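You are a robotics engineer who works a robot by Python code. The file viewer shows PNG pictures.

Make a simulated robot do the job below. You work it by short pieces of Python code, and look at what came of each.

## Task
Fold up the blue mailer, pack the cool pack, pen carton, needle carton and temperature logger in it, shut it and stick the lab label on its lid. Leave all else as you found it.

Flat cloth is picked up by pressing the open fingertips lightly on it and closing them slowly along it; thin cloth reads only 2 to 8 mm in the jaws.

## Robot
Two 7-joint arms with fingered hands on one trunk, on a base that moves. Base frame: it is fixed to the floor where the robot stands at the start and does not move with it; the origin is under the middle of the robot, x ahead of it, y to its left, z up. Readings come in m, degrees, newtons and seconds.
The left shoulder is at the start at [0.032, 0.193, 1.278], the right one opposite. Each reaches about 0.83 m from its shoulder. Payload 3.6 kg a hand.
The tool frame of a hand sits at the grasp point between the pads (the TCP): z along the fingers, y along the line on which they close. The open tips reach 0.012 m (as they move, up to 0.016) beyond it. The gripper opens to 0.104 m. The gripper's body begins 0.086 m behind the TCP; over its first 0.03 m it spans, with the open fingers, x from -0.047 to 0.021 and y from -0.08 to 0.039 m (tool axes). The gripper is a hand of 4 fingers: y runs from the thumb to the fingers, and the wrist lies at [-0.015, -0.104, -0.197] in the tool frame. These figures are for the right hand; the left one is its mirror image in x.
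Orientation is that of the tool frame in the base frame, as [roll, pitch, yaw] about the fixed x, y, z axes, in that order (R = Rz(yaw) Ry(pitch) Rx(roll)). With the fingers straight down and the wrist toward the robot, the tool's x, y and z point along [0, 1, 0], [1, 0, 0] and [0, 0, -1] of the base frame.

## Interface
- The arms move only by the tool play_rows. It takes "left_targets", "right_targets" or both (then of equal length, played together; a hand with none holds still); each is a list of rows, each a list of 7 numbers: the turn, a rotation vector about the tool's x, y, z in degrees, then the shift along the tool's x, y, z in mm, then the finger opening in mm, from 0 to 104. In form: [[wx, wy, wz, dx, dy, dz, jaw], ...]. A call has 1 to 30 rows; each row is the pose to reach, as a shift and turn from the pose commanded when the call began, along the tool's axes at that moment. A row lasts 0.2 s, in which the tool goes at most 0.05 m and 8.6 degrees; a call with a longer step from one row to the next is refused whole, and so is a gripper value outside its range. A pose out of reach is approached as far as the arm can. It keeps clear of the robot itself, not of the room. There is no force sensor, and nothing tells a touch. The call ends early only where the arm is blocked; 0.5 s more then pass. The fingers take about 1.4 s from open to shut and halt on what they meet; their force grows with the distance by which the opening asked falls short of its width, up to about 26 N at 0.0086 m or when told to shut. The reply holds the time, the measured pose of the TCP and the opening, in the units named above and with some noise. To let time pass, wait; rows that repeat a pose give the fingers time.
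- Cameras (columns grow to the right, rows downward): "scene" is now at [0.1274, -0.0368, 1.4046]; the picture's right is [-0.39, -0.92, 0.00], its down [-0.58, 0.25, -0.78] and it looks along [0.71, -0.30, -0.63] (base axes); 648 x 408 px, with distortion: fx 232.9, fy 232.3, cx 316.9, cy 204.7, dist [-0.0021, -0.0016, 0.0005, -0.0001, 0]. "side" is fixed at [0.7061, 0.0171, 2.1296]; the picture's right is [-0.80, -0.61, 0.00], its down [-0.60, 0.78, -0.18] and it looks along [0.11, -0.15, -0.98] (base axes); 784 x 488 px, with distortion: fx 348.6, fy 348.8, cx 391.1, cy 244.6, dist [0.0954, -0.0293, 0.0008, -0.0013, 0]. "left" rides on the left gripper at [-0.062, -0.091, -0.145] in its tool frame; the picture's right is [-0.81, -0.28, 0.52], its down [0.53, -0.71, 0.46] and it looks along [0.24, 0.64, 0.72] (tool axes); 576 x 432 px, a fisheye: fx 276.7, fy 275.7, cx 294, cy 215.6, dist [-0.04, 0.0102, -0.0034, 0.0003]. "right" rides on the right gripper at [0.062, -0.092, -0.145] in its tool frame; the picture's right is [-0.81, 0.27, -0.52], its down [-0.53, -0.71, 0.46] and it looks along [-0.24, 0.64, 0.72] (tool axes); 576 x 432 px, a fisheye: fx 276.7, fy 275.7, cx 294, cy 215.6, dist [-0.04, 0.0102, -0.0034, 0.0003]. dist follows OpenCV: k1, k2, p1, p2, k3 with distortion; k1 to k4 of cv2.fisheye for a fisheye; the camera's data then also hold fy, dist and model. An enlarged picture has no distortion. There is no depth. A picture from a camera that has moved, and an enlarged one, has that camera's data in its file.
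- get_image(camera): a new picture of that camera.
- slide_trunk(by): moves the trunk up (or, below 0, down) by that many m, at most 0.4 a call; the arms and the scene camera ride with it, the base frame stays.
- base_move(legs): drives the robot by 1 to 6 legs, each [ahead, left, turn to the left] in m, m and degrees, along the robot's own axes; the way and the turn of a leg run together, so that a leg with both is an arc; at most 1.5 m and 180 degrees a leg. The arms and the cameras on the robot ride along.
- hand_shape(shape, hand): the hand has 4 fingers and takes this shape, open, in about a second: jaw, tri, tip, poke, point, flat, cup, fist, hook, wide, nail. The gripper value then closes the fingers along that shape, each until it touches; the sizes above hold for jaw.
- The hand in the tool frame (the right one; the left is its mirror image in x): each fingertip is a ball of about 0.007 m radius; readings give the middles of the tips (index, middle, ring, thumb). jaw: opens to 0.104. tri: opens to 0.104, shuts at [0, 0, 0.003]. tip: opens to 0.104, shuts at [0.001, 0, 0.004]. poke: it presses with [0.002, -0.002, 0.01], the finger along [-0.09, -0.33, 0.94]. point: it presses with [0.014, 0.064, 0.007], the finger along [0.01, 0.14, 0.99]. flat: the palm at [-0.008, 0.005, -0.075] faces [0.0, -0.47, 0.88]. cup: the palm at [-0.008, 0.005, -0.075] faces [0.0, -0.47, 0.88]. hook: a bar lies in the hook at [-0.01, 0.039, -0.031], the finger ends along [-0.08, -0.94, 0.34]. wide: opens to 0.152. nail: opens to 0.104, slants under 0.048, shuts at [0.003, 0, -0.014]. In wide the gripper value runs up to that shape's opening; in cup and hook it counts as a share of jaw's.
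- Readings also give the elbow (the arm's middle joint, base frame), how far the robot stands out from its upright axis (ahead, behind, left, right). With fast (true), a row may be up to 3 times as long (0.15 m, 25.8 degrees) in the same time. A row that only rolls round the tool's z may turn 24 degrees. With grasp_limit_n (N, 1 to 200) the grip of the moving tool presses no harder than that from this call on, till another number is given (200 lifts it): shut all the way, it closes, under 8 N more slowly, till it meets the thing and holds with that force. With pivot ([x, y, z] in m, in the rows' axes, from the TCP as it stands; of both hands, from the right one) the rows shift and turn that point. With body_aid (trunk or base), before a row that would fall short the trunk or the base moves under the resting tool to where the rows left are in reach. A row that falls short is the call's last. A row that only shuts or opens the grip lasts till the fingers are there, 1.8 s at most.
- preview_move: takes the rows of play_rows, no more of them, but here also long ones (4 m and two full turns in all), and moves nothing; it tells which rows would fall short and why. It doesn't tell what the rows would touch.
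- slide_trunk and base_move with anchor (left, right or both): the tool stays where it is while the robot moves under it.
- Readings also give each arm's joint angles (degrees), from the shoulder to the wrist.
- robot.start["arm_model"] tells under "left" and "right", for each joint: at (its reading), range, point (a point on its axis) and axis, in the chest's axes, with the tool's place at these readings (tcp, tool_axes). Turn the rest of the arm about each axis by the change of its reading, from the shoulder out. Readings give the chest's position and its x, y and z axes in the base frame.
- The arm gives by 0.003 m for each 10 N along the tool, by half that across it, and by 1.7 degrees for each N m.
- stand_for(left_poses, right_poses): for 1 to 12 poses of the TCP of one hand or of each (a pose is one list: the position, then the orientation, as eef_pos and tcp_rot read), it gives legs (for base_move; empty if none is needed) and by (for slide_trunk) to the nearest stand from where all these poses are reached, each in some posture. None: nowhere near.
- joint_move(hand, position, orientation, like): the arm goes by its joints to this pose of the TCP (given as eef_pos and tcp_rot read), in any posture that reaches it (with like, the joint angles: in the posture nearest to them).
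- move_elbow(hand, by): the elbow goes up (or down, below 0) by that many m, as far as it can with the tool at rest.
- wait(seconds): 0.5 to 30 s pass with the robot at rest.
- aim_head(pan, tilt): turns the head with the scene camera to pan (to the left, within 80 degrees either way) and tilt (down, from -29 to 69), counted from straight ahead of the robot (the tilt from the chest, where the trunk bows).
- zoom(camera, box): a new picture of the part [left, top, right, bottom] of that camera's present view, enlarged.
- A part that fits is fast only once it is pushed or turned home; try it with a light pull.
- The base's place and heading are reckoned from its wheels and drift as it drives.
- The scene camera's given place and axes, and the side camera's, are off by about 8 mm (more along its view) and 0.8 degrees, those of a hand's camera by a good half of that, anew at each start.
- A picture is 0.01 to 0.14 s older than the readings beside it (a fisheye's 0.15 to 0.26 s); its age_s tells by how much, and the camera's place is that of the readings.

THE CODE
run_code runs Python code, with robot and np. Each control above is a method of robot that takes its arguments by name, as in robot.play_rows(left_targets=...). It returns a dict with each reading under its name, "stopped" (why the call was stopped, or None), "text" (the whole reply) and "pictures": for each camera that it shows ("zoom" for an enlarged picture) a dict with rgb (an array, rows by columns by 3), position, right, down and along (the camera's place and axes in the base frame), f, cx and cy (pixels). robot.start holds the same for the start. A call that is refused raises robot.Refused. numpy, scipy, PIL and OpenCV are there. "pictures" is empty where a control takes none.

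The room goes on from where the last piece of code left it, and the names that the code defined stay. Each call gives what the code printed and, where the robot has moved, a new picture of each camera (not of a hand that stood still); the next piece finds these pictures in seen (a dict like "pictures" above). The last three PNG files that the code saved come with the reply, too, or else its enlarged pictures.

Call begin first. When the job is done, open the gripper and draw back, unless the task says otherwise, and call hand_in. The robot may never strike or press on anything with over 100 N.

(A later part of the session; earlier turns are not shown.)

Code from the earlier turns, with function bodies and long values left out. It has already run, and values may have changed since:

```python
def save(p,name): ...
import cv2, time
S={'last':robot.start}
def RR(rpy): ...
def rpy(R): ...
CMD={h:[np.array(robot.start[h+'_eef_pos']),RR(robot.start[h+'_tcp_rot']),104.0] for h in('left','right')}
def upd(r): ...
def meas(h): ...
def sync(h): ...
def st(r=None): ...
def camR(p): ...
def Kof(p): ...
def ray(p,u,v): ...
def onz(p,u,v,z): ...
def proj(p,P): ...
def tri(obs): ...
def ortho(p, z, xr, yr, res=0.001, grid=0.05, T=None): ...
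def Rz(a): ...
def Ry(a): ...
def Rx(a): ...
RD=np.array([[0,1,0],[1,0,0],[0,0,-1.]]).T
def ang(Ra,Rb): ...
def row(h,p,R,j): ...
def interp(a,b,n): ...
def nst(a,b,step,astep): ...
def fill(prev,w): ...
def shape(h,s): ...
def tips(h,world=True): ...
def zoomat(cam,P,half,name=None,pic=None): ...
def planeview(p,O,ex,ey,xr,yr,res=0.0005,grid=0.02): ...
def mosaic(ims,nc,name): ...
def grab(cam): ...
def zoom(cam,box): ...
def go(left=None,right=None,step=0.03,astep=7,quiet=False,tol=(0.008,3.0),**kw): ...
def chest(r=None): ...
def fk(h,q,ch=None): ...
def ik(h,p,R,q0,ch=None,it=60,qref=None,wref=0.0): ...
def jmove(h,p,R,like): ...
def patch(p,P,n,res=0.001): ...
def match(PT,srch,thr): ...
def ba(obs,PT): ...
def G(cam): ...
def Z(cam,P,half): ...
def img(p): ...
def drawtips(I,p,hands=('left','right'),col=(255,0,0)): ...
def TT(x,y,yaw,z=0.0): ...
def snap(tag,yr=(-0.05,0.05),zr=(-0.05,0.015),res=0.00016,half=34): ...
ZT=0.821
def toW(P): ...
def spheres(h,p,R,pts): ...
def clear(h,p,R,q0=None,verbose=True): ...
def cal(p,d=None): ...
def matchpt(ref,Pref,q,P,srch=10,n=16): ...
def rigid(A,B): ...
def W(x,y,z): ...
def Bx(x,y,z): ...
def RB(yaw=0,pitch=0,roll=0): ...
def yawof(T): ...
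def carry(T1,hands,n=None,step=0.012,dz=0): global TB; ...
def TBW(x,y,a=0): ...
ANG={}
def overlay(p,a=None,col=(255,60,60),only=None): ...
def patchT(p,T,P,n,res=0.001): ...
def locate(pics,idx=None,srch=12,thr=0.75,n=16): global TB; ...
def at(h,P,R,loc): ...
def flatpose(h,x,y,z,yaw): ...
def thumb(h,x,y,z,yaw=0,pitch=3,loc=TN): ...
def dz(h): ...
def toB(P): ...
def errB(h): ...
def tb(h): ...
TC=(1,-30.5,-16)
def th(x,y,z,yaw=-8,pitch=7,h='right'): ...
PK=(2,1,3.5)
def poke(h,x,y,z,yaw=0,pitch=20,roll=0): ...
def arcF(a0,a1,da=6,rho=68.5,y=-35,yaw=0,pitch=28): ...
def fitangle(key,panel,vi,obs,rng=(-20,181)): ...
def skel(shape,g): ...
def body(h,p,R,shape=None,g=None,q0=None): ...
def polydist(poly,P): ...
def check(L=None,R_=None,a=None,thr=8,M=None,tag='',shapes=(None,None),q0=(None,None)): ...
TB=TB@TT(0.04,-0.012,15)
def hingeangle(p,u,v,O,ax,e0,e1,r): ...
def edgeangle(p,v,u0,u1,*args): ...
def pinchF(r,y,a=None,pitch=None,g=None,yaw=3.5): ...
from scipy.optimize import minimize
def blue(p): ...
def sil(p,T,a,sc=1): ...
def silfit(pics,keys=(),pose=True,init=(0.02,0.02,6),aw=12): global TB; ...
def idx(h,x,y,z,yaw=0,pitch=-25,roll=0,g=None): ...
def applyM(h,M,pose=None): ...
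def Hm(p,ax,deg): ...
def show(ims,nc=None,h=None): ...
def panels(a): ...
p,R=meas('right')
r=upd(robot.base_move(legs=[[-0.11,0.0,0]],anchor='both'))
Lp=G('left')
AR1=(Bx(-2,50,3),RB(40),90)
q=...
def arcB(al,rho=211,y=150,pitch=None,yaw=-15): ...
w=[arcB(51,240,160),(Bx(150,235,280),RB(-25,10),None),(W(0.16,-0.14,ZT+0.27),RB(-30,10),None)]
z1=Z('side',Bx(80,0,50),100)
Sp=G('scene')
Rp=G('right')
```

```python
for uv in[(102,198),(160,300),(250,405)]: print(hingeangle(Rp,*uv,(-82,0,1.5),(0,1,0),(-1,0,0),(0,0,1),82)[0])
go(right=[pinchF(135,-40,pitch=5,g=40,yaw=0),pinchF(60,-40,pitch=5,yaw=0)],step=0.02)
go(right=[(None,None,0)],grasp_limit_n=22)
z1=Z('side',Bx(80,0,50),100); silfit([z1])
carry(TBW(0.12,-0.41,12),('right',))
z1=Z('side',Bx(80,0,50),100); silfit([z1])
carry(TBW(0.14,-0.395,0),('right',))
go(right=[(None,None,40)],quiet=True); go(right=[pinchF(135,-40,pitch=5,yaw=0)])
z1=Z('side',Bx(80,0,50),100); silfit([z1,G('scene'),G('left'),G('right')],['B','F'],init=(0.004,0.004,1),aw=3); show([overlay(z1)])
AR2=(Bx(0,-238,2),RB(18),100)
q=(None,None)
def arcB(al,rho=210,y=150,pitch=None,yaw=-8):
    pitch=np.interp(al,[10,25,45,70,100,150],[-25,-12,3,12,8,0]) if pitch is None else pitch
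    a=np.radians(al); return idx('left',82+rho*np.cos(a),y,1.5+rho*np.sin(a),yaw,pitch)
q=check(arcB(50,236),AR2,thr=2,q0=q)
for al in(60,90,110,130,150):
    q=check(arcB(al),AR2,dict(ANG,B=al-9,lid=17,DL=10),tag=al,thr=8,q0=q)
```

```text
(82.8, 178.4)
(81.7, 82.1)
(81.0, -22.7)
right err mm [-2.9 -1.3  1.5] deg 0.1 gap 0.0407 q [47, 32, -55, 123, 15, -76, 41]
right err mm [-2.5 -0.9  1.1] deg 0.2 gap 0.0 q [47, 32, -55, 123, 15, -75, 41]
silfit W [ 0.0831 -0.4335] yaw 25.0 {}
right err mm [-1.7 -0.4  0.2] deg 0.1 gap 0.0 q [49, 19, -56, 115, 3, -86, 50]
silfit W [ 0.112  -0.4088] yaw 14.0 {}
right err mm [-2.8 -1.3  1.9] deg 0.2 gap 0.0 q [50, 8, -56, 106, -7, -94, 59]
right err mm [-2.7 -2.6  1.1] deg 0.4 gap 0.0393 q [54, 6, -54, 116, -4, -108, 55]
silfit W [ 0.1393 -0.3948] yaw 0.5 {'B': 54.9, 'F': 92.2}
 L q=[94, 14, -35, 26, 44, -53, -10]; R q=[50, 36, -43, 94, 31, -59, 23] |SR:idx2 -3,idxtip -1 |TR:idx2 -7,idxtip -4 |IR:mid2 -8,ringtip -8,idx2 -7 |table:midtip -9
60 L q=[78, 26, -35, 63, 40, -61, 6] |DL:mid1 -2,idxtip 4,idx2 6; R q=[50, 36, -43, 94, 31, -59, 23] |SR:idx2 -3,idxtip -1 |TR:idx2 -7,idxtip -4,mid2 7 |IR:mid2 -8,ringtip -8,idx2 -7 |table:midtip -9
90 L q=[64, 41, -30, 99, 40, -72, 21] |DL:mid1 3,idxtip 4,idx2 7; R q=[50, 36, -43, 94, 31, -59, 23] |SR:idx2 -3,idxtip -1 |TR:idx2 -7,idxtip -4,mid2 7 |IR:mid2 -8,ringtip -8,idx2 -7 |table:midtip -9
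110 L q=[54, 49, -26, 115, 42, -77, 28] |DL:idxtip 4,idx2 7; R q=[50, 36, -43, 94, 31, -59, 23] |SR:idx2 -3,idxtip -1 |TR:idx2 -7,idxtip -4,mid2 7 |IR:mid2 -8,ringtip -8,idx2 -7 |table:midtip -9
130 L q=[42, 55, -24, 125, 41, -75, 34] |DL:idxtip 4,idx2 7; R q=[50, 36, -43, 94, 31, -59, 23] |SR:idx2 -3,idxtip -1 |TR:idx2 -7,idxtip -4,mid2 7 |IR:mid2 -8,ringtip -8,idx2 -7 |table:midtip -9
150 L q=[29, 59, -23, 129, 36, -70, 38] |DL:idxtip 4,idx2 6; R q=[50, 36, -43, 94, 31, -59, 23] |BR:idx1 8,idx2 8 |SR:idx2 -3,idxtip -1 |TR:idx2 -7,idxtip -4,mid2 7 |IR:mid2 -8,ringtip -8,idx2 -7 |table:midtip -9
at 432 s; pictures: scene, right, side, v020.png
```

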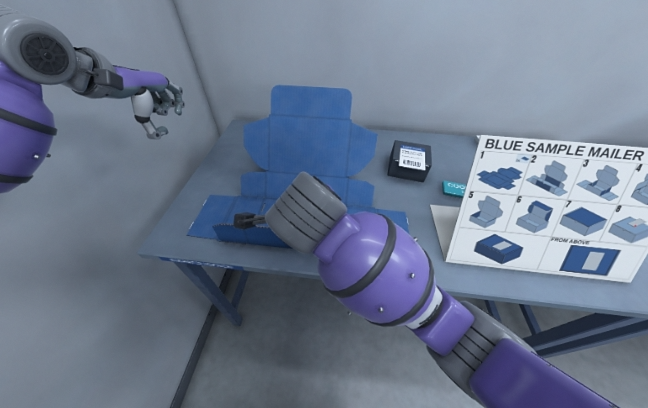

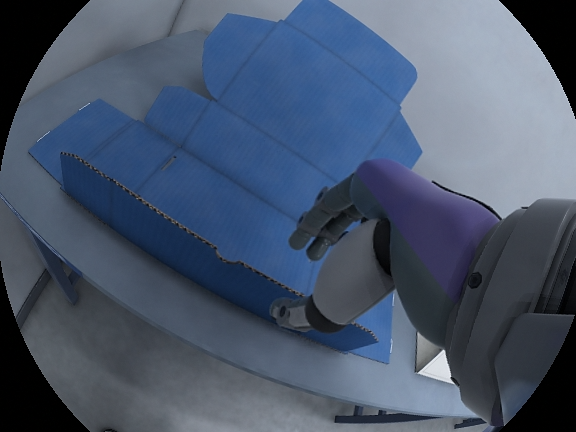

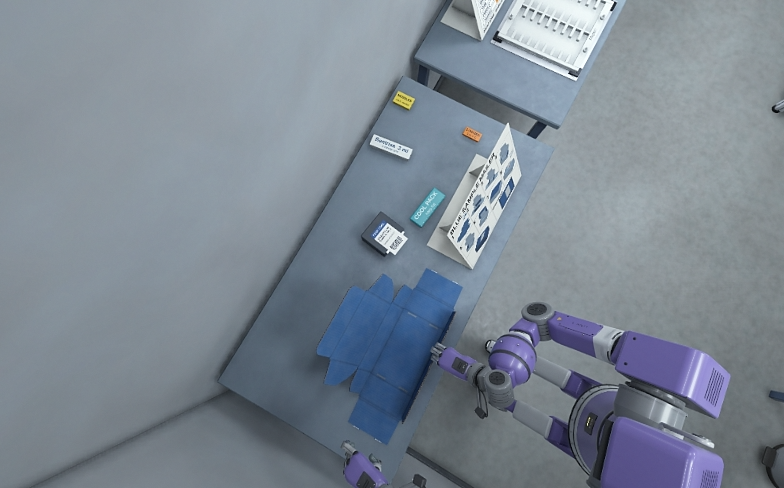

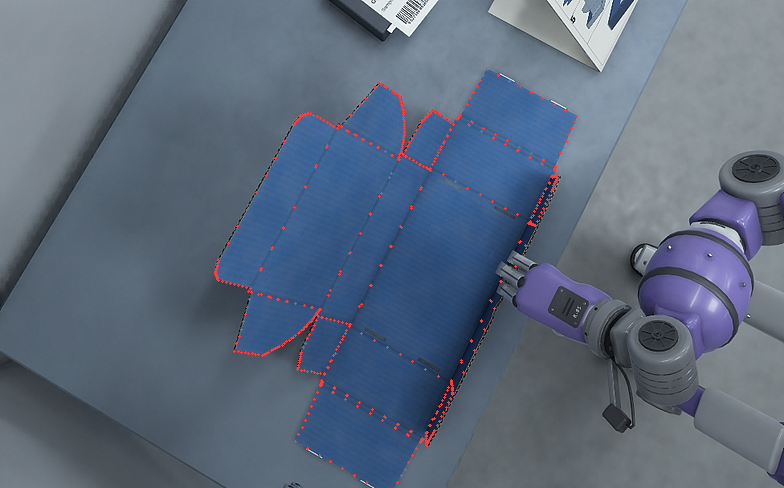

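```python
ANG['F']=82
go(right=[(Bx(-30,-230,140),RB(15),100),(Bx(0,-244,100),None,None),(Bx(0,-244,22),None,None)])
go(right=[(Bx(0,-244,1.5),None,None)],step=0.005,tol=(0.017,4))
z1=Z('side',Bx(80,0,50),100); silfit([z1,G('scene'),G('left')],['B','lid'],init=(0.003,0.003,1),aw=3)
pn=panels(ANG)[0]; e=(pn['DL'][5]*0.5+pn['DL'][6]*0.5); al0=np.degrees(np.arctan2(e[2],e[0]-82)); print(e,al0)
pre=arcB(al0-4,234,pitch=8); check(pre,thr=5)
go(left=[(pre[0]+[-0.01,0.03,0.05],pre[1],None),(pre[0]+[0,0,0.02],pre[1],None),pre],step=0.02)
go(left=[arcB(al0-4,212,pitch=8)],step=0.006); a=img(Z('left',tips('left')[0],90))
go(left=[arcB(al,210) for al in np.arange(al0,104,3)])
ANG.update(B=93,lid=17,DL=10); z1=Z('side',Bx(80,0,50),100); silfit([z1,G('scene'),G('left')],['B','lid'],init=(0.004,0.004,1),aw=4); print(toB(tips('left')[0]))
show([a,overlay(z1)],h=450)
```

```text
right err mm [-2.3 -2.9  0.7] deg 0.3 gap 0.0976 q [46, 32, -33, 98, 28, -66, 21]
right err mm [-1.   0.3 10.8] deg 1.5 gap 0.0998 q [44, 32, -34, 96, 26, -63, 21]
silfit W [ 0.1411 -0.3946] yaw 0.2 {'B': 55.5, 'lid': 2.3}
[202.8175 151.     188.871 ] 57.393663240075135
 L q=[87, 19, -34, 42, 42, -55, -4]
left err mm [-0.5  0.5  1.6] deg 0.5 gap 0.044 q [86, 19, -33, 43, 41, -56, -4]
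left err mm [ 0.9 -0.1  3.2] deg 0.5 gap 0.0447 q [82, 21, -33, 50, 40, -56, -1]
left err mm [-1.2  0.4 -0.5] deg 0.4 gap 0.0444 q [57, 45, -26, 108, 42, -76, 24]
silfit W [ 0.1397 -0.3948] yaw 0.6 {'B': 93.2, 'lid': 16.2}
[[ 38.9169 150.4962 206.8551]]
at 445 s; pictures: scene, right, left, side, v021.png
```

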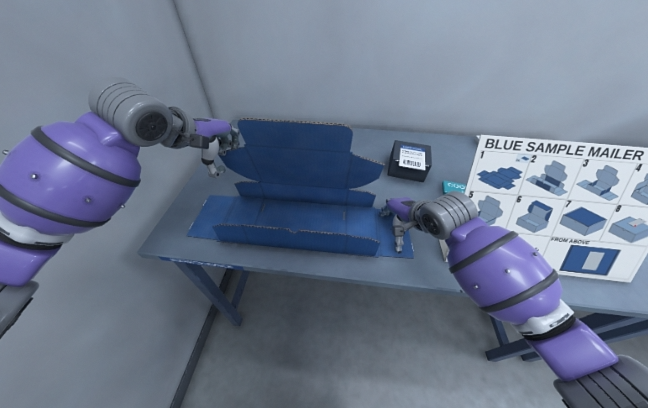

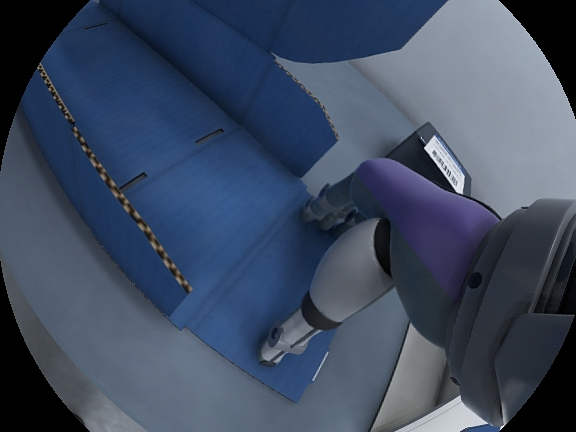

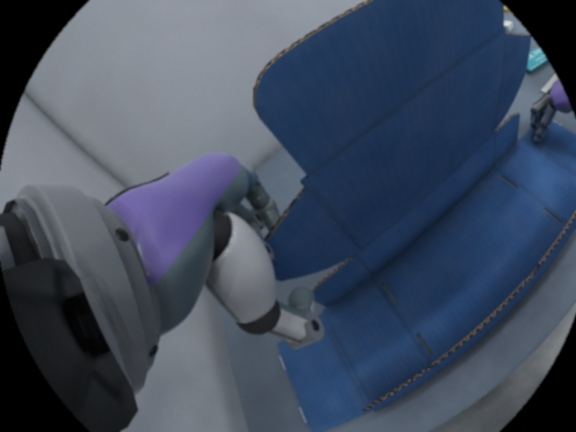

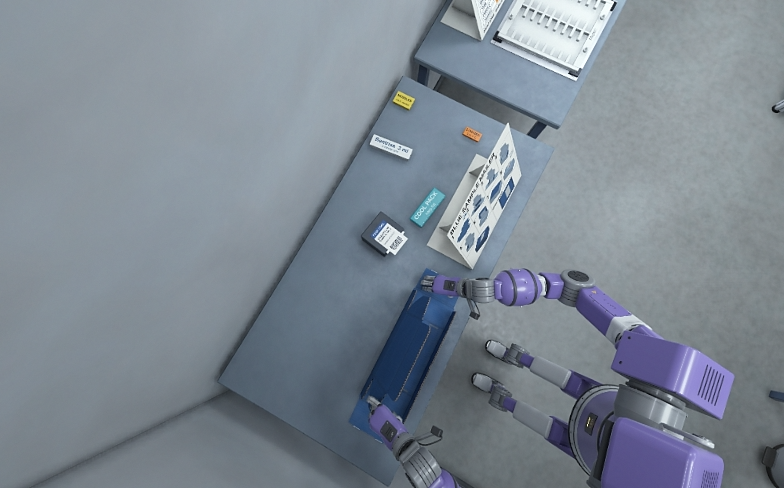

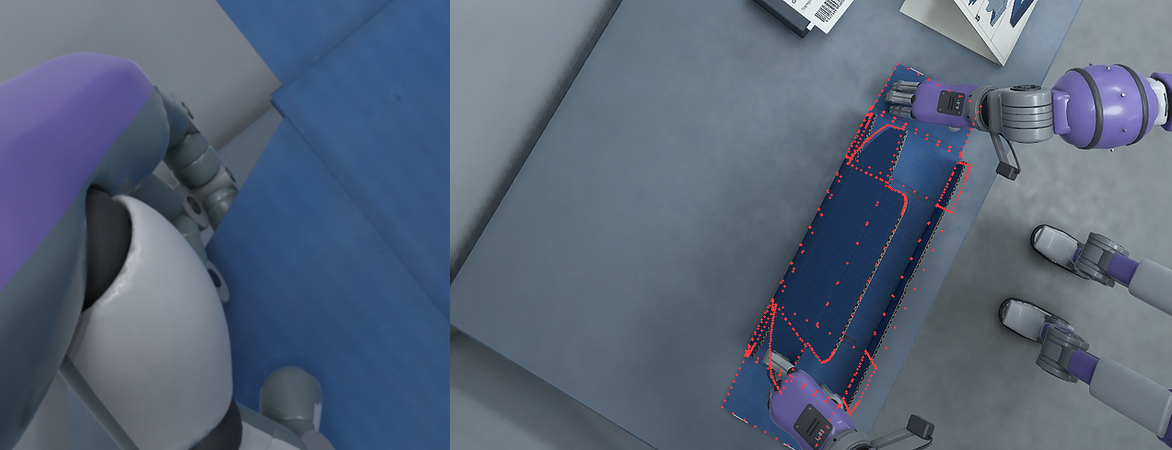

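```python
go(left=[arcB(al,209) for al in np.arange(105,145,3)]); upd(robot.wait(seconds=1))
ANG.update(B=134,lid=17,DL=10,F=90); z1=Z('side',Bx(20,0,50),90); Sp=G('scene'); silfit([z1,Sp,G('left'),G('right')],['B','lid'],pose=False,aw=4); a=overlay(z1); b=overlay(G('right'))
go(left=[arcB(al,210) for al in np.arange(140,76,-4)]); upd(robot.wait(seconds=0.5))
ANG.update(B=88,lid=2,DL=0); z1=Z('side',Bx(20,0,50),90); Sp=G('scene'); silfit([z1,Sp,G('left'),G('right')],['B','lid','DL'],pose=False,aw=4)
show([a,b,overlay(z1),overlay(G('right'))],2,h=400)
```

```text
left err mm [ 0.2 -0.3 -0.9] deg 0.3 gap 0.0447 q [32, 57, -22, 128, 38, -72, 36]
silfit W [ 0.1397 -0.3948] yaw 0.6 {'B': 134.4, 'lid': 18.5}
left err mm [-1.6 -1.1  0.4] deg 0.5 gap 0.0446 q [67, 36, -30, 89, 39, -69, 16]
silfit W [ 0.1397 -0.3948] yaw 0.6 {'B': 91.6, 'lid': 5.0, 'DL': 1.0}
at 454 s; pictures: scene, left, side, v022.png
```

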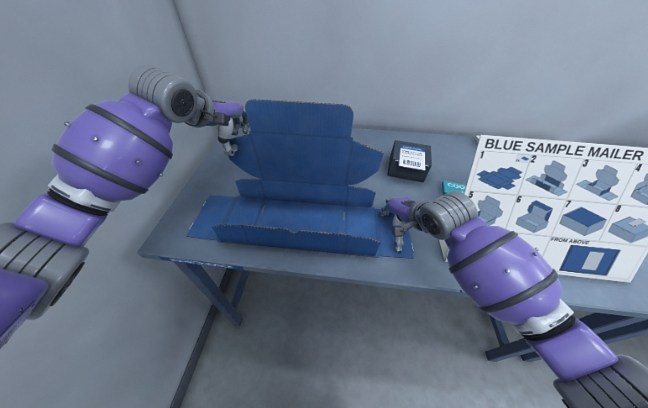

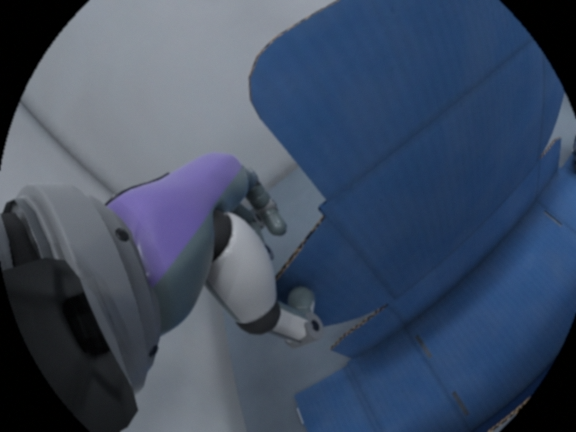

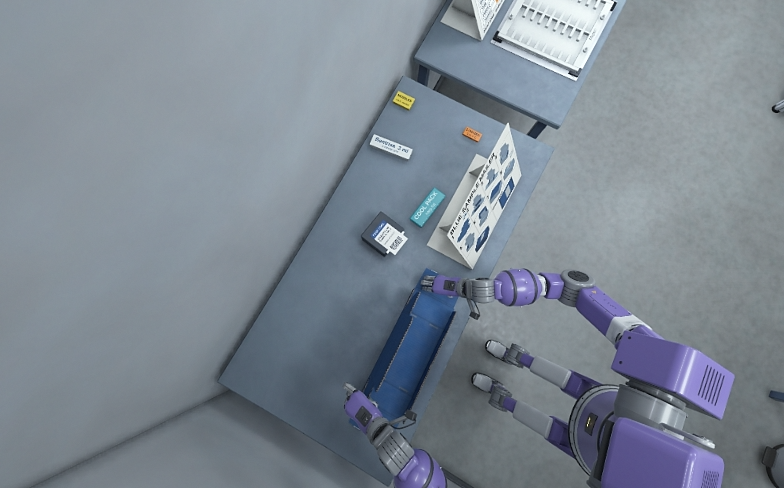

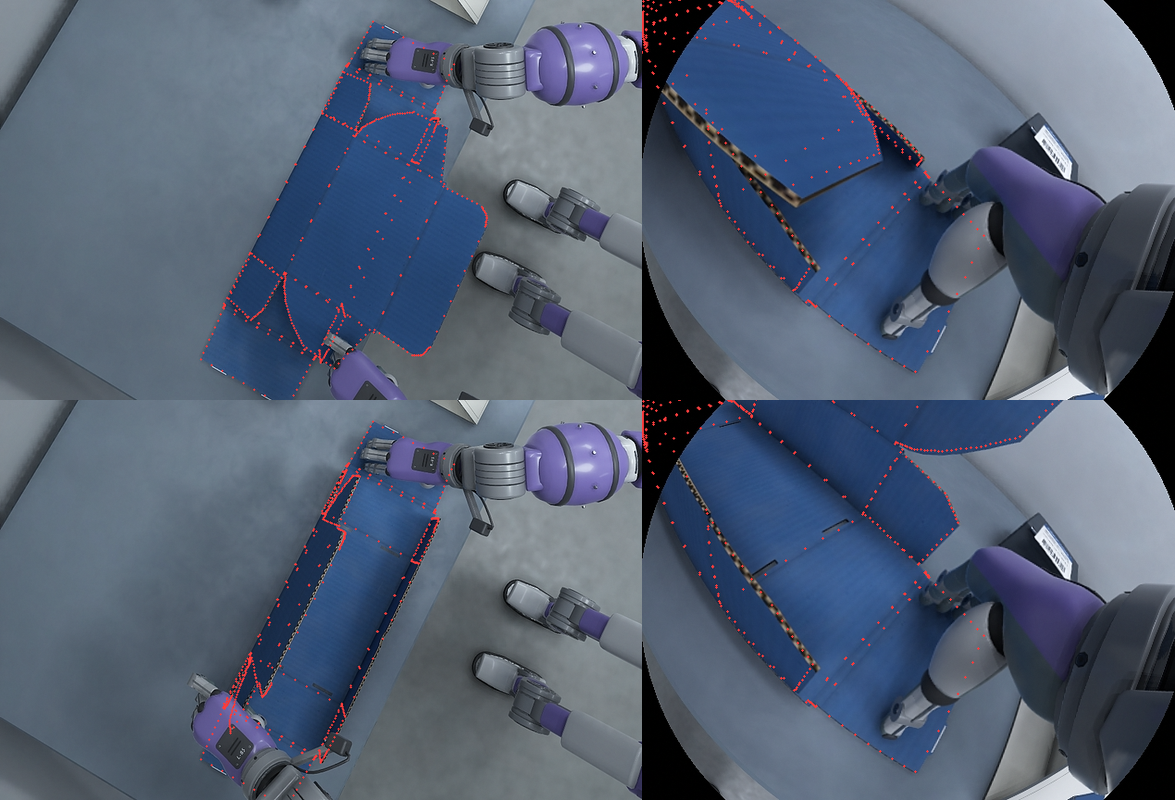

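```python
go(left=[arcB(86,212),arcB(86,218,215),(Bx(20,270,220),RB(-25,15),None)],step=0.02)
p,R=meas('right')
go(right=[(p+[0,0,0.04],None,None),(Bx(-15,-244,130),None,None),(Bx(-15,-60,130),RB(30),80),(Bx(-5,-55,24),None,None)],tol=(0.012,4))
go(right=[(Bx(-5,-55,5),None,None)],step=0.005,tol=(0.016,4))
z1=Z('side',Bx(20,0,50),90); Sp=G('scene'); silfit([z1,Sp,G('left'),G('right')],['B','lid','F'],init=(0.003,0.003,1),aw=3)
def pdist(poly,P):
    o=poly[0]; e1=poly[1]-o; e1=e1/np.linalg.norm(e1); n=np.cross(e1,poly[-1]-o); n/=np.linalg.norm(n); e2=np.cross(n,e1)
    c=np.stack([(poly-o)@e1,(poly-o)@e2],1); Q=P-o; q=np.stack([Q@e1,Q@e2],1)
    E=np.roll(c,-1,0)-c; d=q[:,None]-c; t=np.clip((d*E).sum(2)/(E*E).sum(1),0,1); dd=np.linalg.norm(d-t[...,None]*E,axis=2).min(1)
    cr=E[:,0]*d[...,1]-E[:,1]*d[...,0]; ins=(cr>=0).all(1)|(cr<=0).all(1)
    return np.hypot(np.where(ins,0,dd),Q@n)
polydist=pdist
def RBl(yaw,pitch,roll): return Rz(yaw)@Ry(-pitch)@Rx(roll)@RD
def orient(h,shape,g,loc,steps,nom,contact,want=10,wn=(1,1,1),free=('idxtip','idx2')):
    """steps: list of (point in box mm, angles dict, nominal or None); returns list of (yaw,pitch,roll), printing worst clearance"""
    P,r,nm=skel(shape,g); s=1 if h=='right' else -1; P=np.vstack([P,[(-15,-104,-197)]]); r=np.r_[r,48]; nm=nm+['wrist']
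    P=(P-np.array(loc))*[s,1,1]; fr=np.array([n in free for n in nm]); out=[]; prev=None
    for k,(pt,a) in enumerate(steps):
        pn=panels(a)[0]; n0=np.array(nom(k) if callable(nom) else nom,float)
        def cl(x):
            Q=P@RBl(*x).T+pt; D={}
            for key,poly in pn.items():
                if np.linalg.norm(poly.mean(0)-Q.mean(0))>330: continue
                d=pdist(poly,Q)-r-1.2
                if key in contact: d=np.where(fr,np.maximum(d,0)*0+np.where(d<-1.5,d,want),d)
                D[key]=d
            D['table']=np.where(toW(Q*0.001@TB[:3,:3].T+TB[:3,3])[:,0]>-r*0.001,Q[:,2]-r,99); return D
        def f(x):
            D=np.array(list(cl(x).values())); v=np.maximum(0,want-D.min(0))
            return (v**2).sum()*0.3+v.max()**2+(((x-n0)*wn)**2).sum()*0.03+(0 if prev is None else ((x-prev)**2).sum()*0.05)
        x0=n0 if prev is None else prev
        best=min((minimize(f,x,method='Nelder-Mead',options=dict(initial_simplex=np.vstack([x,x+np.eye(3)*12]),xatol=0.5,fatol=0.2,maxfev=150)) for x in([x0] if prev is None else [x0,n0])),key=lambda r_:r_.fun)
        prev=best.x; out.append(prev); D=cl(prev); kk=min(D,key=lambda k_:D[k_].min())
        print(k,np.round(pt).astype(int).tolist(),prev.round().astype(int).tolist(),kk,nm[D[kk].argmin()],'%.1f'%D[kk].min())
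    return out
def earpt(name,a,r=58,z=54,off=8.5):
    s=1 if name[1]=='L' else -1; fx=-1 if name[0]=='F' else 1; t=np.radians(a)
    d=np.array([-fx*np.sin(t),s*np.cos(t),0]); n=np.array([fx*np.cos(t),s*np.sin(t),0])
    return np.array([fx*82,s*123,z])+d*r+n*off
AS=[-10,0,20,45,70,90,110,135]
t0=time.time()
oFL=orient('left','nail',45,TC,[(earpt('FL',a),dict(ANG,FL=max(a,0))) for a in AS],lambda k:(np.interp(AS[k],[0,135],[-15,-75]),32,0),['FL'],free=('thbtip','thb2'))
oBL=orient('left','poke',0,PK,[(earpt('BL',a,r=62,z=52),dict(ANG,FL=90,BL=max(a,0))) for a in AS],(-65,25,0),['BL'])
print(time.time()-t0)
```

```text
left err mm [-0.7  0.7  0.5] deg 0.4 gap 0.0446 q [53, 56, -14, 92, 76, -62, -18]
right err mm [-1.5 -1.7  0.5] deg 0.3 gap 0.0786 q [56, 12, -48, 87, 22, -68, 20]
right err mm [-2.  -1.1  7.6] deg 0.6 gap 0.0773 q [55, 12, -48, 85, 22, -65, 20]
silfit W [ 0.1387 -0.3943] yaw 0.7 {'B': 90.7, 'lid': 5.4, 'F': 92.0}
0 [-100, 179, 54] [-11, 46, 2] FL mid2 9.4
1 [-90, 181, 54] [-10, 49, 1] FL mid2 8.0
2 [-70, 180, 54] [-13, 46, 1] FL mid2 9.1
3 [-47, 170, 54] [-22, 41, 0] FL mid2 9.9
4 [-30, 151, 54] [-31, 38, 0] FL thb2 10.0
5 [-24, 132, 54] [-40, 36, 0] FL thb2 10.0
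6 [-25, 111, 54] [-50, 34, -1] FL thb0 9.9
7 [-35, 88, 54] [-65, 35, -8] FL thb1 9.4
0 [101, 183, 52] [-66, 25, -2] BL thb2 10.0
1 [90, 185, 52] [-63, 22, -12] BL idx1 8.3
2 [69, 184, 52] [-62, 23, -17] BL idx1 8.6
3 [44, 173, 52] [-60, 30, -21] BL idx1 8.1
4 [27, 152, 52] [-60, 39, -19] BL idx1 8.1
5 [20, 132, 52] [-61, 45, -13] BL idx1 8.4
6 [21, 110, 52] [-62, 47, -7] BL idx1 8.5
7 [32, 85, 52] [-66, 50, -3] BL idx1 8.3
6.907364130020142
at 461 s; pictures: scene, right, left, side, 730_zoom.png
```

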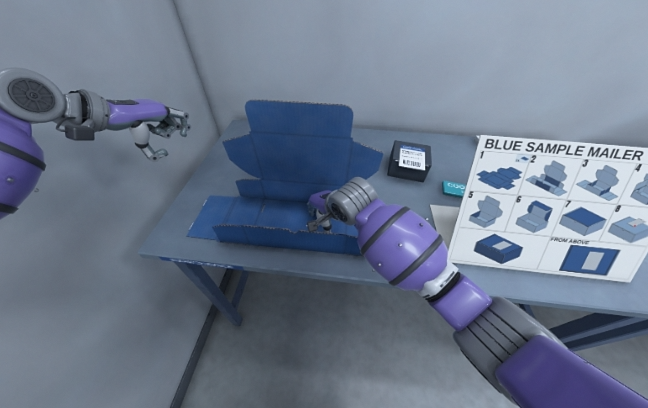

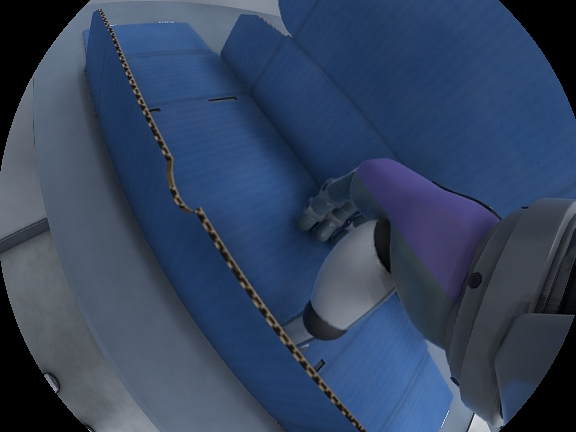

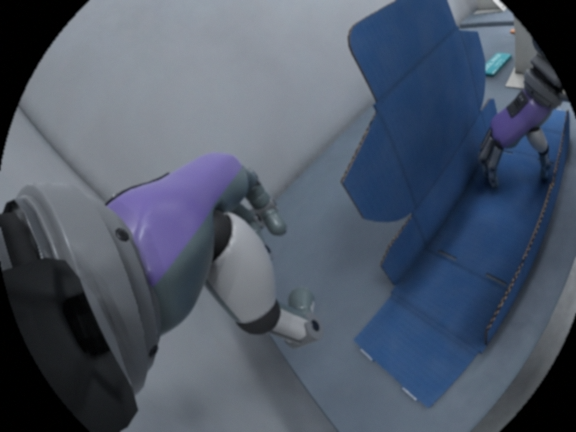

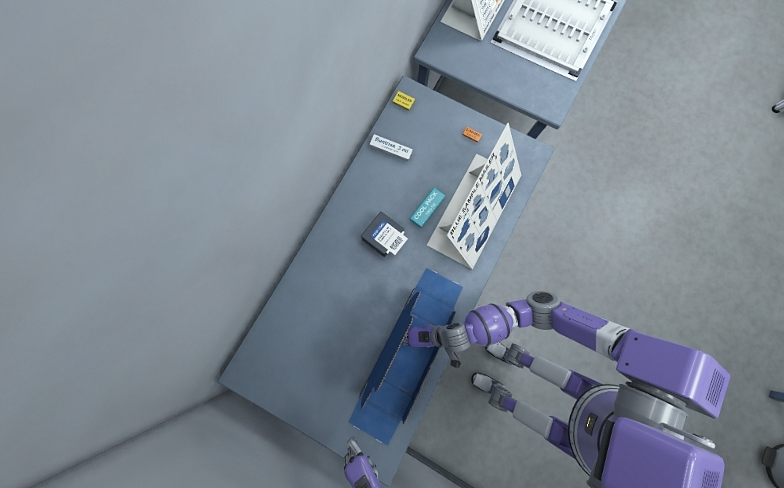

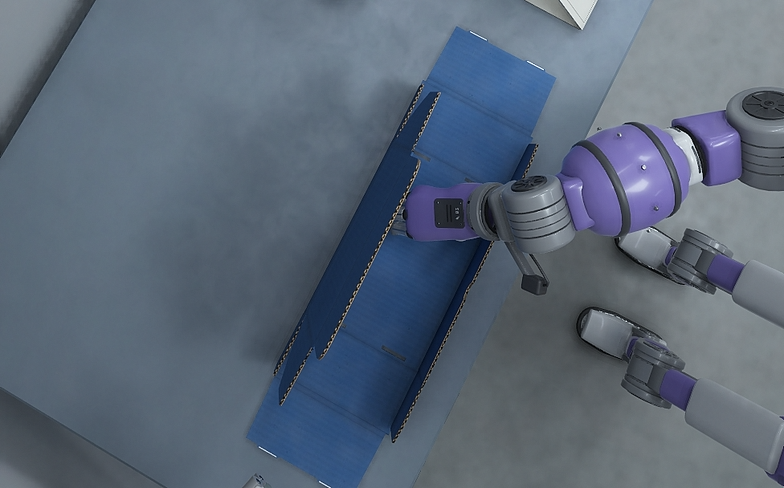

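```python
def pose(h,pt,o,loc): R=RB(*o); return (at(h,Bx(*pt),R,loc),R,None)
def track(h,name,AS,O,loc,angles,**k):
    O=np.array(O); return [pose(h,earpt(name,a,**k),[np.interp(a,AS,O[:,i]) for i in range(3)],loc) for a in angles]
def chk(h,ws,angs=None,thr=5,every=1):
    q=(None,None)
    for i,w in enumerate(ws):
        if i%every and i!=len(ws)-1: continue
        a=ANG if angs is None else angs[i]
        q=check(w if h=='left' else None,w if h=='right' else None,a,thr=thr,q0=q,tag=i)
oFL=[(-12,42,0),(-12,42,0),(-14,42,0),(-22,40,0),(-31,38,0),(-40,36,0),(-50,35,0),(-65,35,-8)]
an=np.arange(-10,136,5); w=track('left','FL',AS,oFL,TC,an)
pre=pose('left',(-125,182,130),oFL[0],TC); pre2=pose('left',(-115,180,56),oFL[0],TC)
chk('left',[pre,pre2]); chk('left',w,[dict(ANG,FL=max(a,0)) for a in an],every=7)
go(left=[pre,pre2]); go(left=w); upd(robot.wait(seconds=0.7)); a=overlay(G('right'),dict(ANG,FL=135),only=['FL','F'])
go(left=track('left','FL',AS,oFL,TC,np.arange(130,64,-6))); upd(robot.wait(seconds=0.5))
ANG['FL']=95; z1=Z('side',Bx(-40,120,50),41); show([a,overlay(G('right'),only=['FL','F']),overlay(z1)],h=432)
```

```text
0 L q=[-3, 36, 8, 127, 32, -22, 5]
1 L q=[-1, 35, -1, 113, 31, -10, 1]
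0 L q=[3, 33, -1, 111, 35, -11, -4]
7 L q=[12, 40, -10, 104, 40, -8, -3] |FL:thbtip 3
14 L q=[38, 57, -45, 95, 54, 3, 1] |FL:thbtip 2
21 L q=[77, 59, -94, 87, 40, 17, 28] |FL:thbtip 1
28 L q=[95, 47, -119, 71, 23, 43, 53] |FL:thbtip 0,thb2 3
29 L q=[96, 44, -121, 68, 21, 48, 55] |FL:thbtip 0,thb2 3
left err mm [-1.1 -0.9  1. ] deg 0.2 gap 0.0446 q [-1, 34, 0, 114, 33, -10, -2]
left err mm [0.6 1.1 1.8] deg 0.2 gap 0.0457 q [94, 45, -118, 68, 18, 48, 57]
left err mm [-1.9 -1.7 -1. ] deg 0.4 gap 0.0455 q [48, 60, -58, 94, 52, 7, 8]
at 473 s; pictures: scene, left, side, v023.png
```

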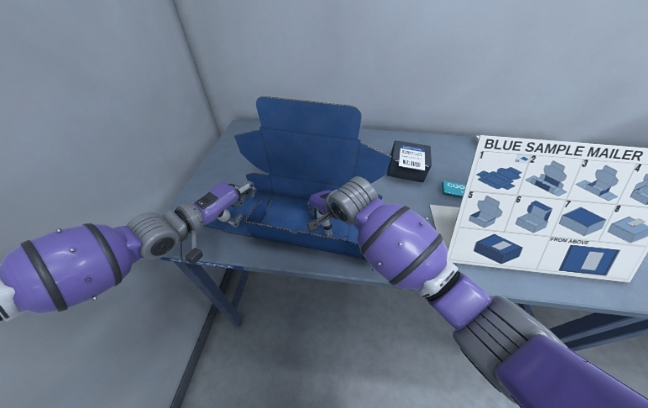

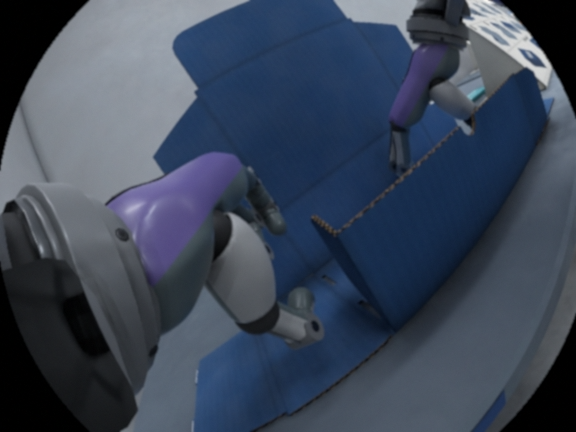

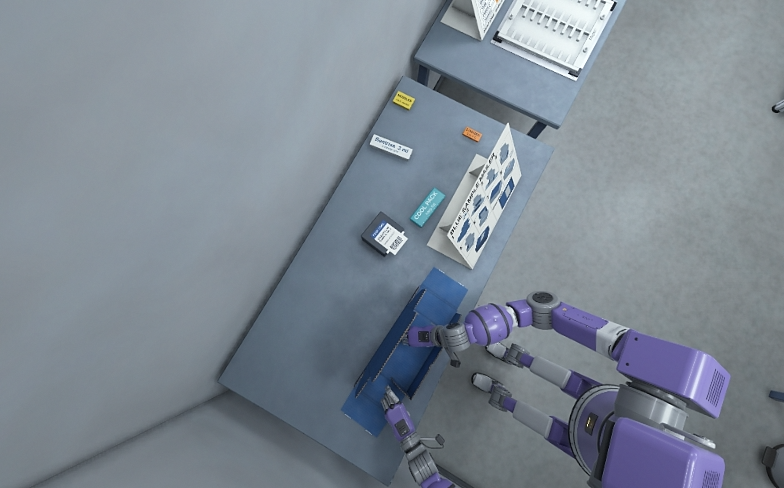

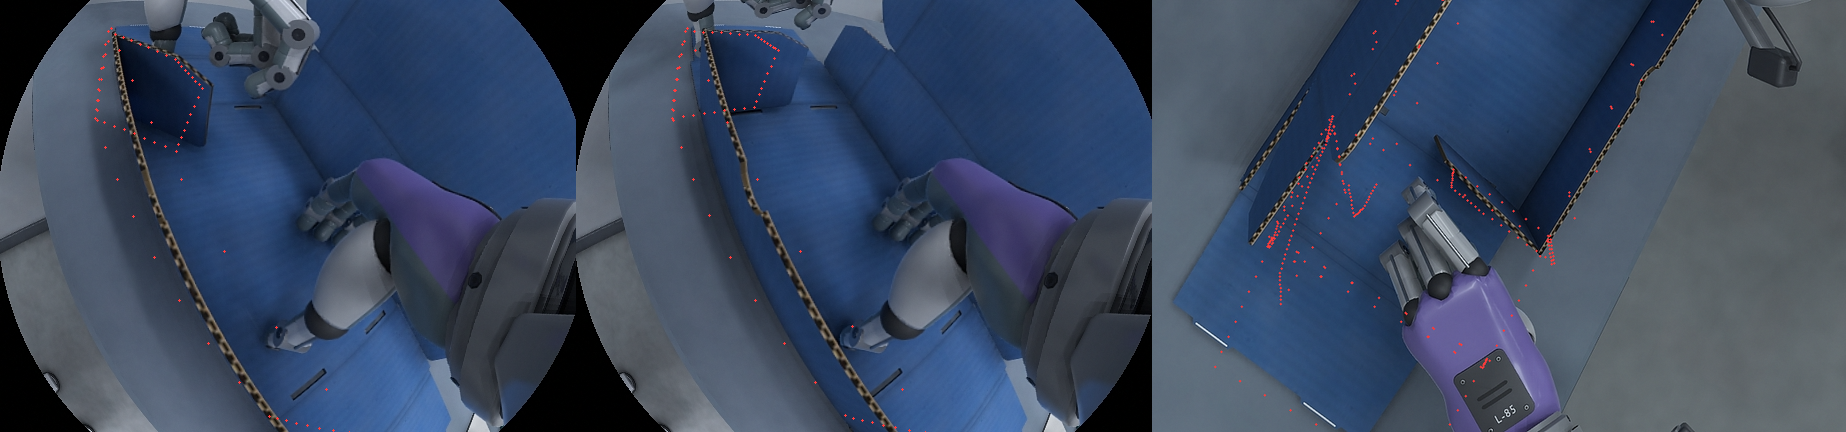

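```python
z1=Z('side',Bx(20,0,50),90); Sp=G('scene'); Lp=G('left'); Rp=G('right')
TB=TB@TT(0.008,0,-7); silfit([z1,Sp,Lp,Rp],['B','lid','F'],init=(0.005,0.005,2),aw=3)
z2=Z('side',Bx(-40,120,50),41)
for uv in[(1438-1152,135)]: print(toB(onz(z2,uv[0]*488/432,uv[1]*488/432,ZT+0.064)))
print(toB(onz(z2,(1541-1152)*488/432,250*488/432,ZT+0.081)))
show([overlay(z2),overlay(Rp),overlay(Lp)],h=432)
```

```text
silfit W [ 0.1493 -0.406 ] yaw -5.6 {'B': 90.3, 'lid': 6.5, 'F': 93.1}
[[21.3347 98.5078 64.    ]]
[[-68.2483 116.5187  81.    ]]
at 473 s; pictures: v024.png
```

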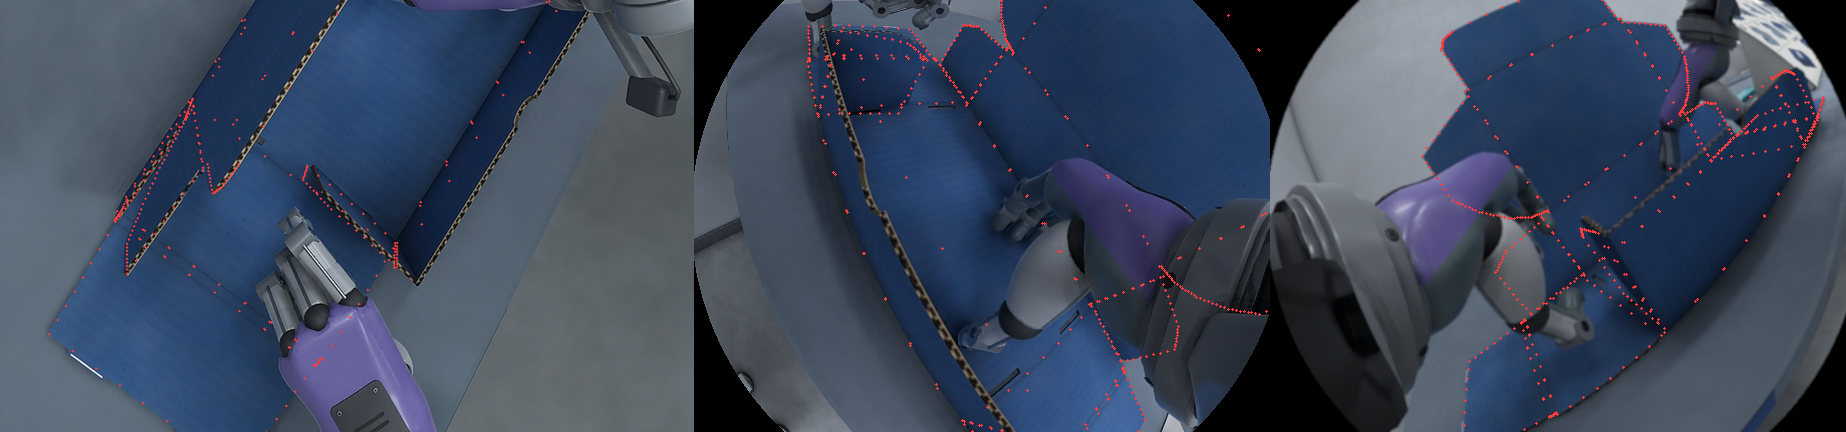

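```python
ANG['FL']=100
p,R=meas('left'); go(left=[(Bx(*(toB(p)[0]+[-15,45,40])),None,None),(Bx(-20,260,170),RB(-45,25),None)])
shape('left','poke')
p,R=meas('right')
go(right=[(p+[0,0,0.02],None,None),(Bx(-8,5,28),RB(35),90)],tol=(0.012,4))
go(right=[(Bx(-8,5,2),None,None)],step=0.005,tol=(0.017,4)); check(R_=tuple(CMD['right']),thr=8)
z1=Z('side',Bx(20,0,50),90); silfit([z1,G('scene'),G('left'),G('right')],['B','lid'],init=(0.003,0.003,1),aw=3)
oBL=[(-63,24,-10),(-63,22,-13),(-62,23,-17),(-60,30,-20),(-60,36,-18),(-60,40,-13),(-60,42,-8),(-62,44,-4)]
an=np.arange(-10,126,5); w=track('left','BL',AS,oBL,PK,an,r=62,z=52)
pre=pose('left',(95,250,90),oBL[0],PK); pre2=pose('left',(104,225,54),oBL[0],PK)
chk('left',[pre,pre2]); chk('left',w,[dict(ANG,BL=max(a,0)) for a in an],every=5)
```

```text
left err mm [-1.8  1.  -1.3] deg 0.1 gap 0.0455 q [112, 64, -117, 69, -6, 45, 84]
right err mm [-1.8 -0.9  1.6] deg 0.3 gap 0.0896 q [59, 4, -50, 79, 18, -68, 22]
right err mm [-0.3  0.7  9.8] deg 0.8 gap 0.0881 q [58, 4, -50, 77, 17, -64, 22]
 R q=[58, 3, -50, 74, 17, -63, 22] |base:mid2 -8,ringtip -8,idx2 -7 |table:midtip -9
silfit W [ 0.1498 -0.4052] yaw -5.7 {'B': 90.3, 'lid': 6.9}
0 L q=[93, 26, -115, 4, 4, 90, 77] IKFAIL 0.121
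1 L q=[90, 23, -117, 4, 7, 86, 75] IKFAIL 0.126
0 L q=[90, 20, -114, 4, 3, 84, 77] IKFAIL 0.104
5 L q=[89, 21, -117, 4, 5, 88, 80] IKFAIL 0.101 |BL:idxtip 2,idx2 3
10 L q=[87, 22, -116, 4, 10, 92, 79] IKFAIL 0.088 |BL:idxtip 2,idx2 2
15 L q=[84, 22, -116, 4, 15, 93, 75] IKFAIL 0.067 |BL:idxtip 2,idx2 2
20 L q=[82, 21, -115, 4, 19, 91, 70] IKFAIL 0.037 |BL:idxtip 1,idx2 2
25 L q=[81, 19, -114, 4, 23, 87, 65] IKFAIL 0.014 |BL:idxtip 1,idx2 1
27 L q=[80, 19, -115, 4, 24, 86, 64] IKFAIL 0.012 |BL:idxtip 1,idx2 1
at 480 s; pictures: scene, right, left, side, 757_zoom.png
```

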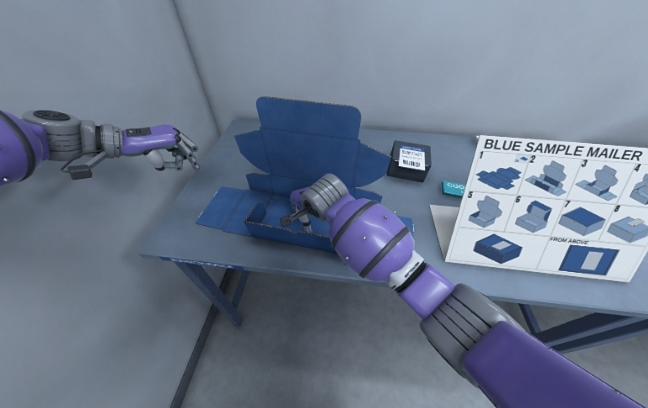

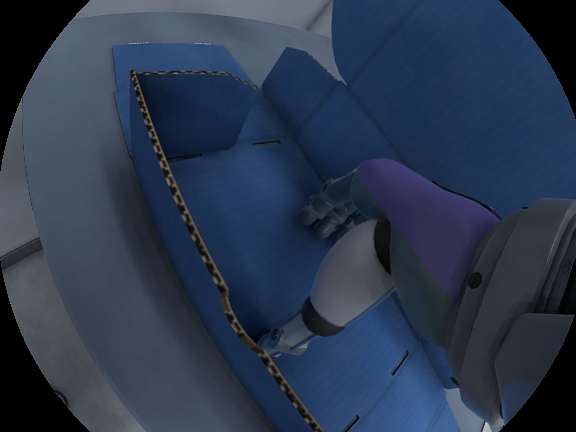

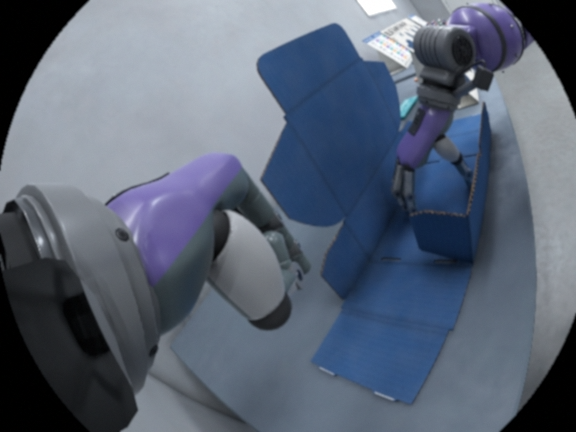

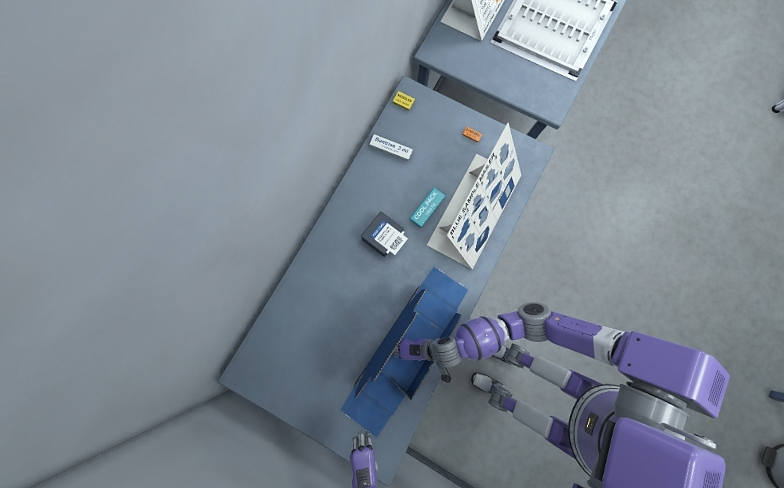

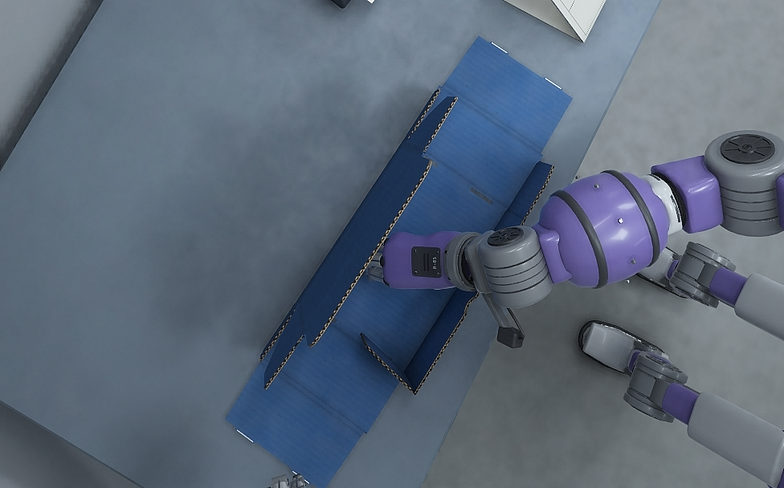

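```python
go(right=[(Bx(-8,5,28),None,None)],tol=(0.012,4))
go(left=[(Bx(-10,235,170),RB(-25,20),None)])
st()
r=upd(robot.base_move(legs=[[0.12,-0.02,0]],anchor='both')); print(r['stopped'],r['robot x, y, heading'],errB('left'),errB('right')); sync('left');sync('right'); st()
print(toW(S['last']['left_elbow']),toW(r['robot x, y, heading'][:2]+[0]))
chk('left',[pre,pre2]); chk('left',w,[dict(ANG,BL=max(a,0)) for a in an],every=7)
```

```text
right err mm [-0.6 -2.   2.5] deg 0.3 gap 0.0891 q [60, 5, -50, 80, 19, -68, 23]
left err mm [-0.4 -1.5 -1. ] deg 0.1 gap 0.0001 q [130, 65, -136, 92, -19, 11, 111]
t 482.0 stopped None
  left [0.5585, 0.324, 0.99] [159.9, 0.0, 68.6] gap 0.0001 poke q [130.1, 65.4, -136.2, 91.7, -19.3, 11.2, 111.4] elb [0.1515, 0.4117, 1.2754]
  right [0.575, 0.094, 0.8512] [-179.9, 0.1, 128.8] gap 0.0883 jaw q [59.8, 4.7, -50.4, 79.3, 18.7, -67.6, 23.1] elb [0.3484, -0.2269, 1.0151]
None [0.1708, -0.0776, 11.5] [-1.4  0.6 -0.3] [-1.2  0.2  1.6]
t 485.4 stopped None
  left [0.5574, 0.326, 0.9907] [159.9, 0.0, 68.6] gap 0.0001 poke q [148.6, 94.3, -145.7, 114.4, -74.8, 20.1, 150.6] elb [0.1307, 0.4259, 1.2193]
  right [0.5743, 0.0962, 0.8506] [-179.9, 0.1, 128.7] gap 0.0883 jaw q [46.6, 7.6, -55.9, 103.8, 6.8, -80.0, 33.1] elb [0.4132, -0.2444, 0.9703]
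[[-0.2432 -0.0018  1.2193]] [[-0.2853 -0.5052  0.    ]]
0 L q=[99, 39, -133, 26, 15, 85, 70] IKFAIL 0.028
1 L q=[96, 36, -136, 26, 20, 81, 67] IKFAIL 0.032
0 L q=[88, 28, -120, 9, 8, 87, 72] IKFAIL 0.003
7 L q=[84, 26, -120, 4, 8, 97, 76] IKFAIL 0.023 |BL:idxtip 2,idx2 2
14 L q=[-48, -21, -113, 4, 15, 113, 170] IKFAIL 1.376 |BL:idxtip 2,idx2 2
21 L q=[-9, -21, -48, 4, 83, 113, 170] IKFAIL 1.118 |BL:idxtip 1,idx2 2
27 L q=[168, -21, -69, 4, 62, 113, 170] IKFAIL 1.302 |BL:idxtip 1,idx2 1; hands: Lidxtip-Ridx2 39
at 485 s; pictures: scene, right, left, side
```

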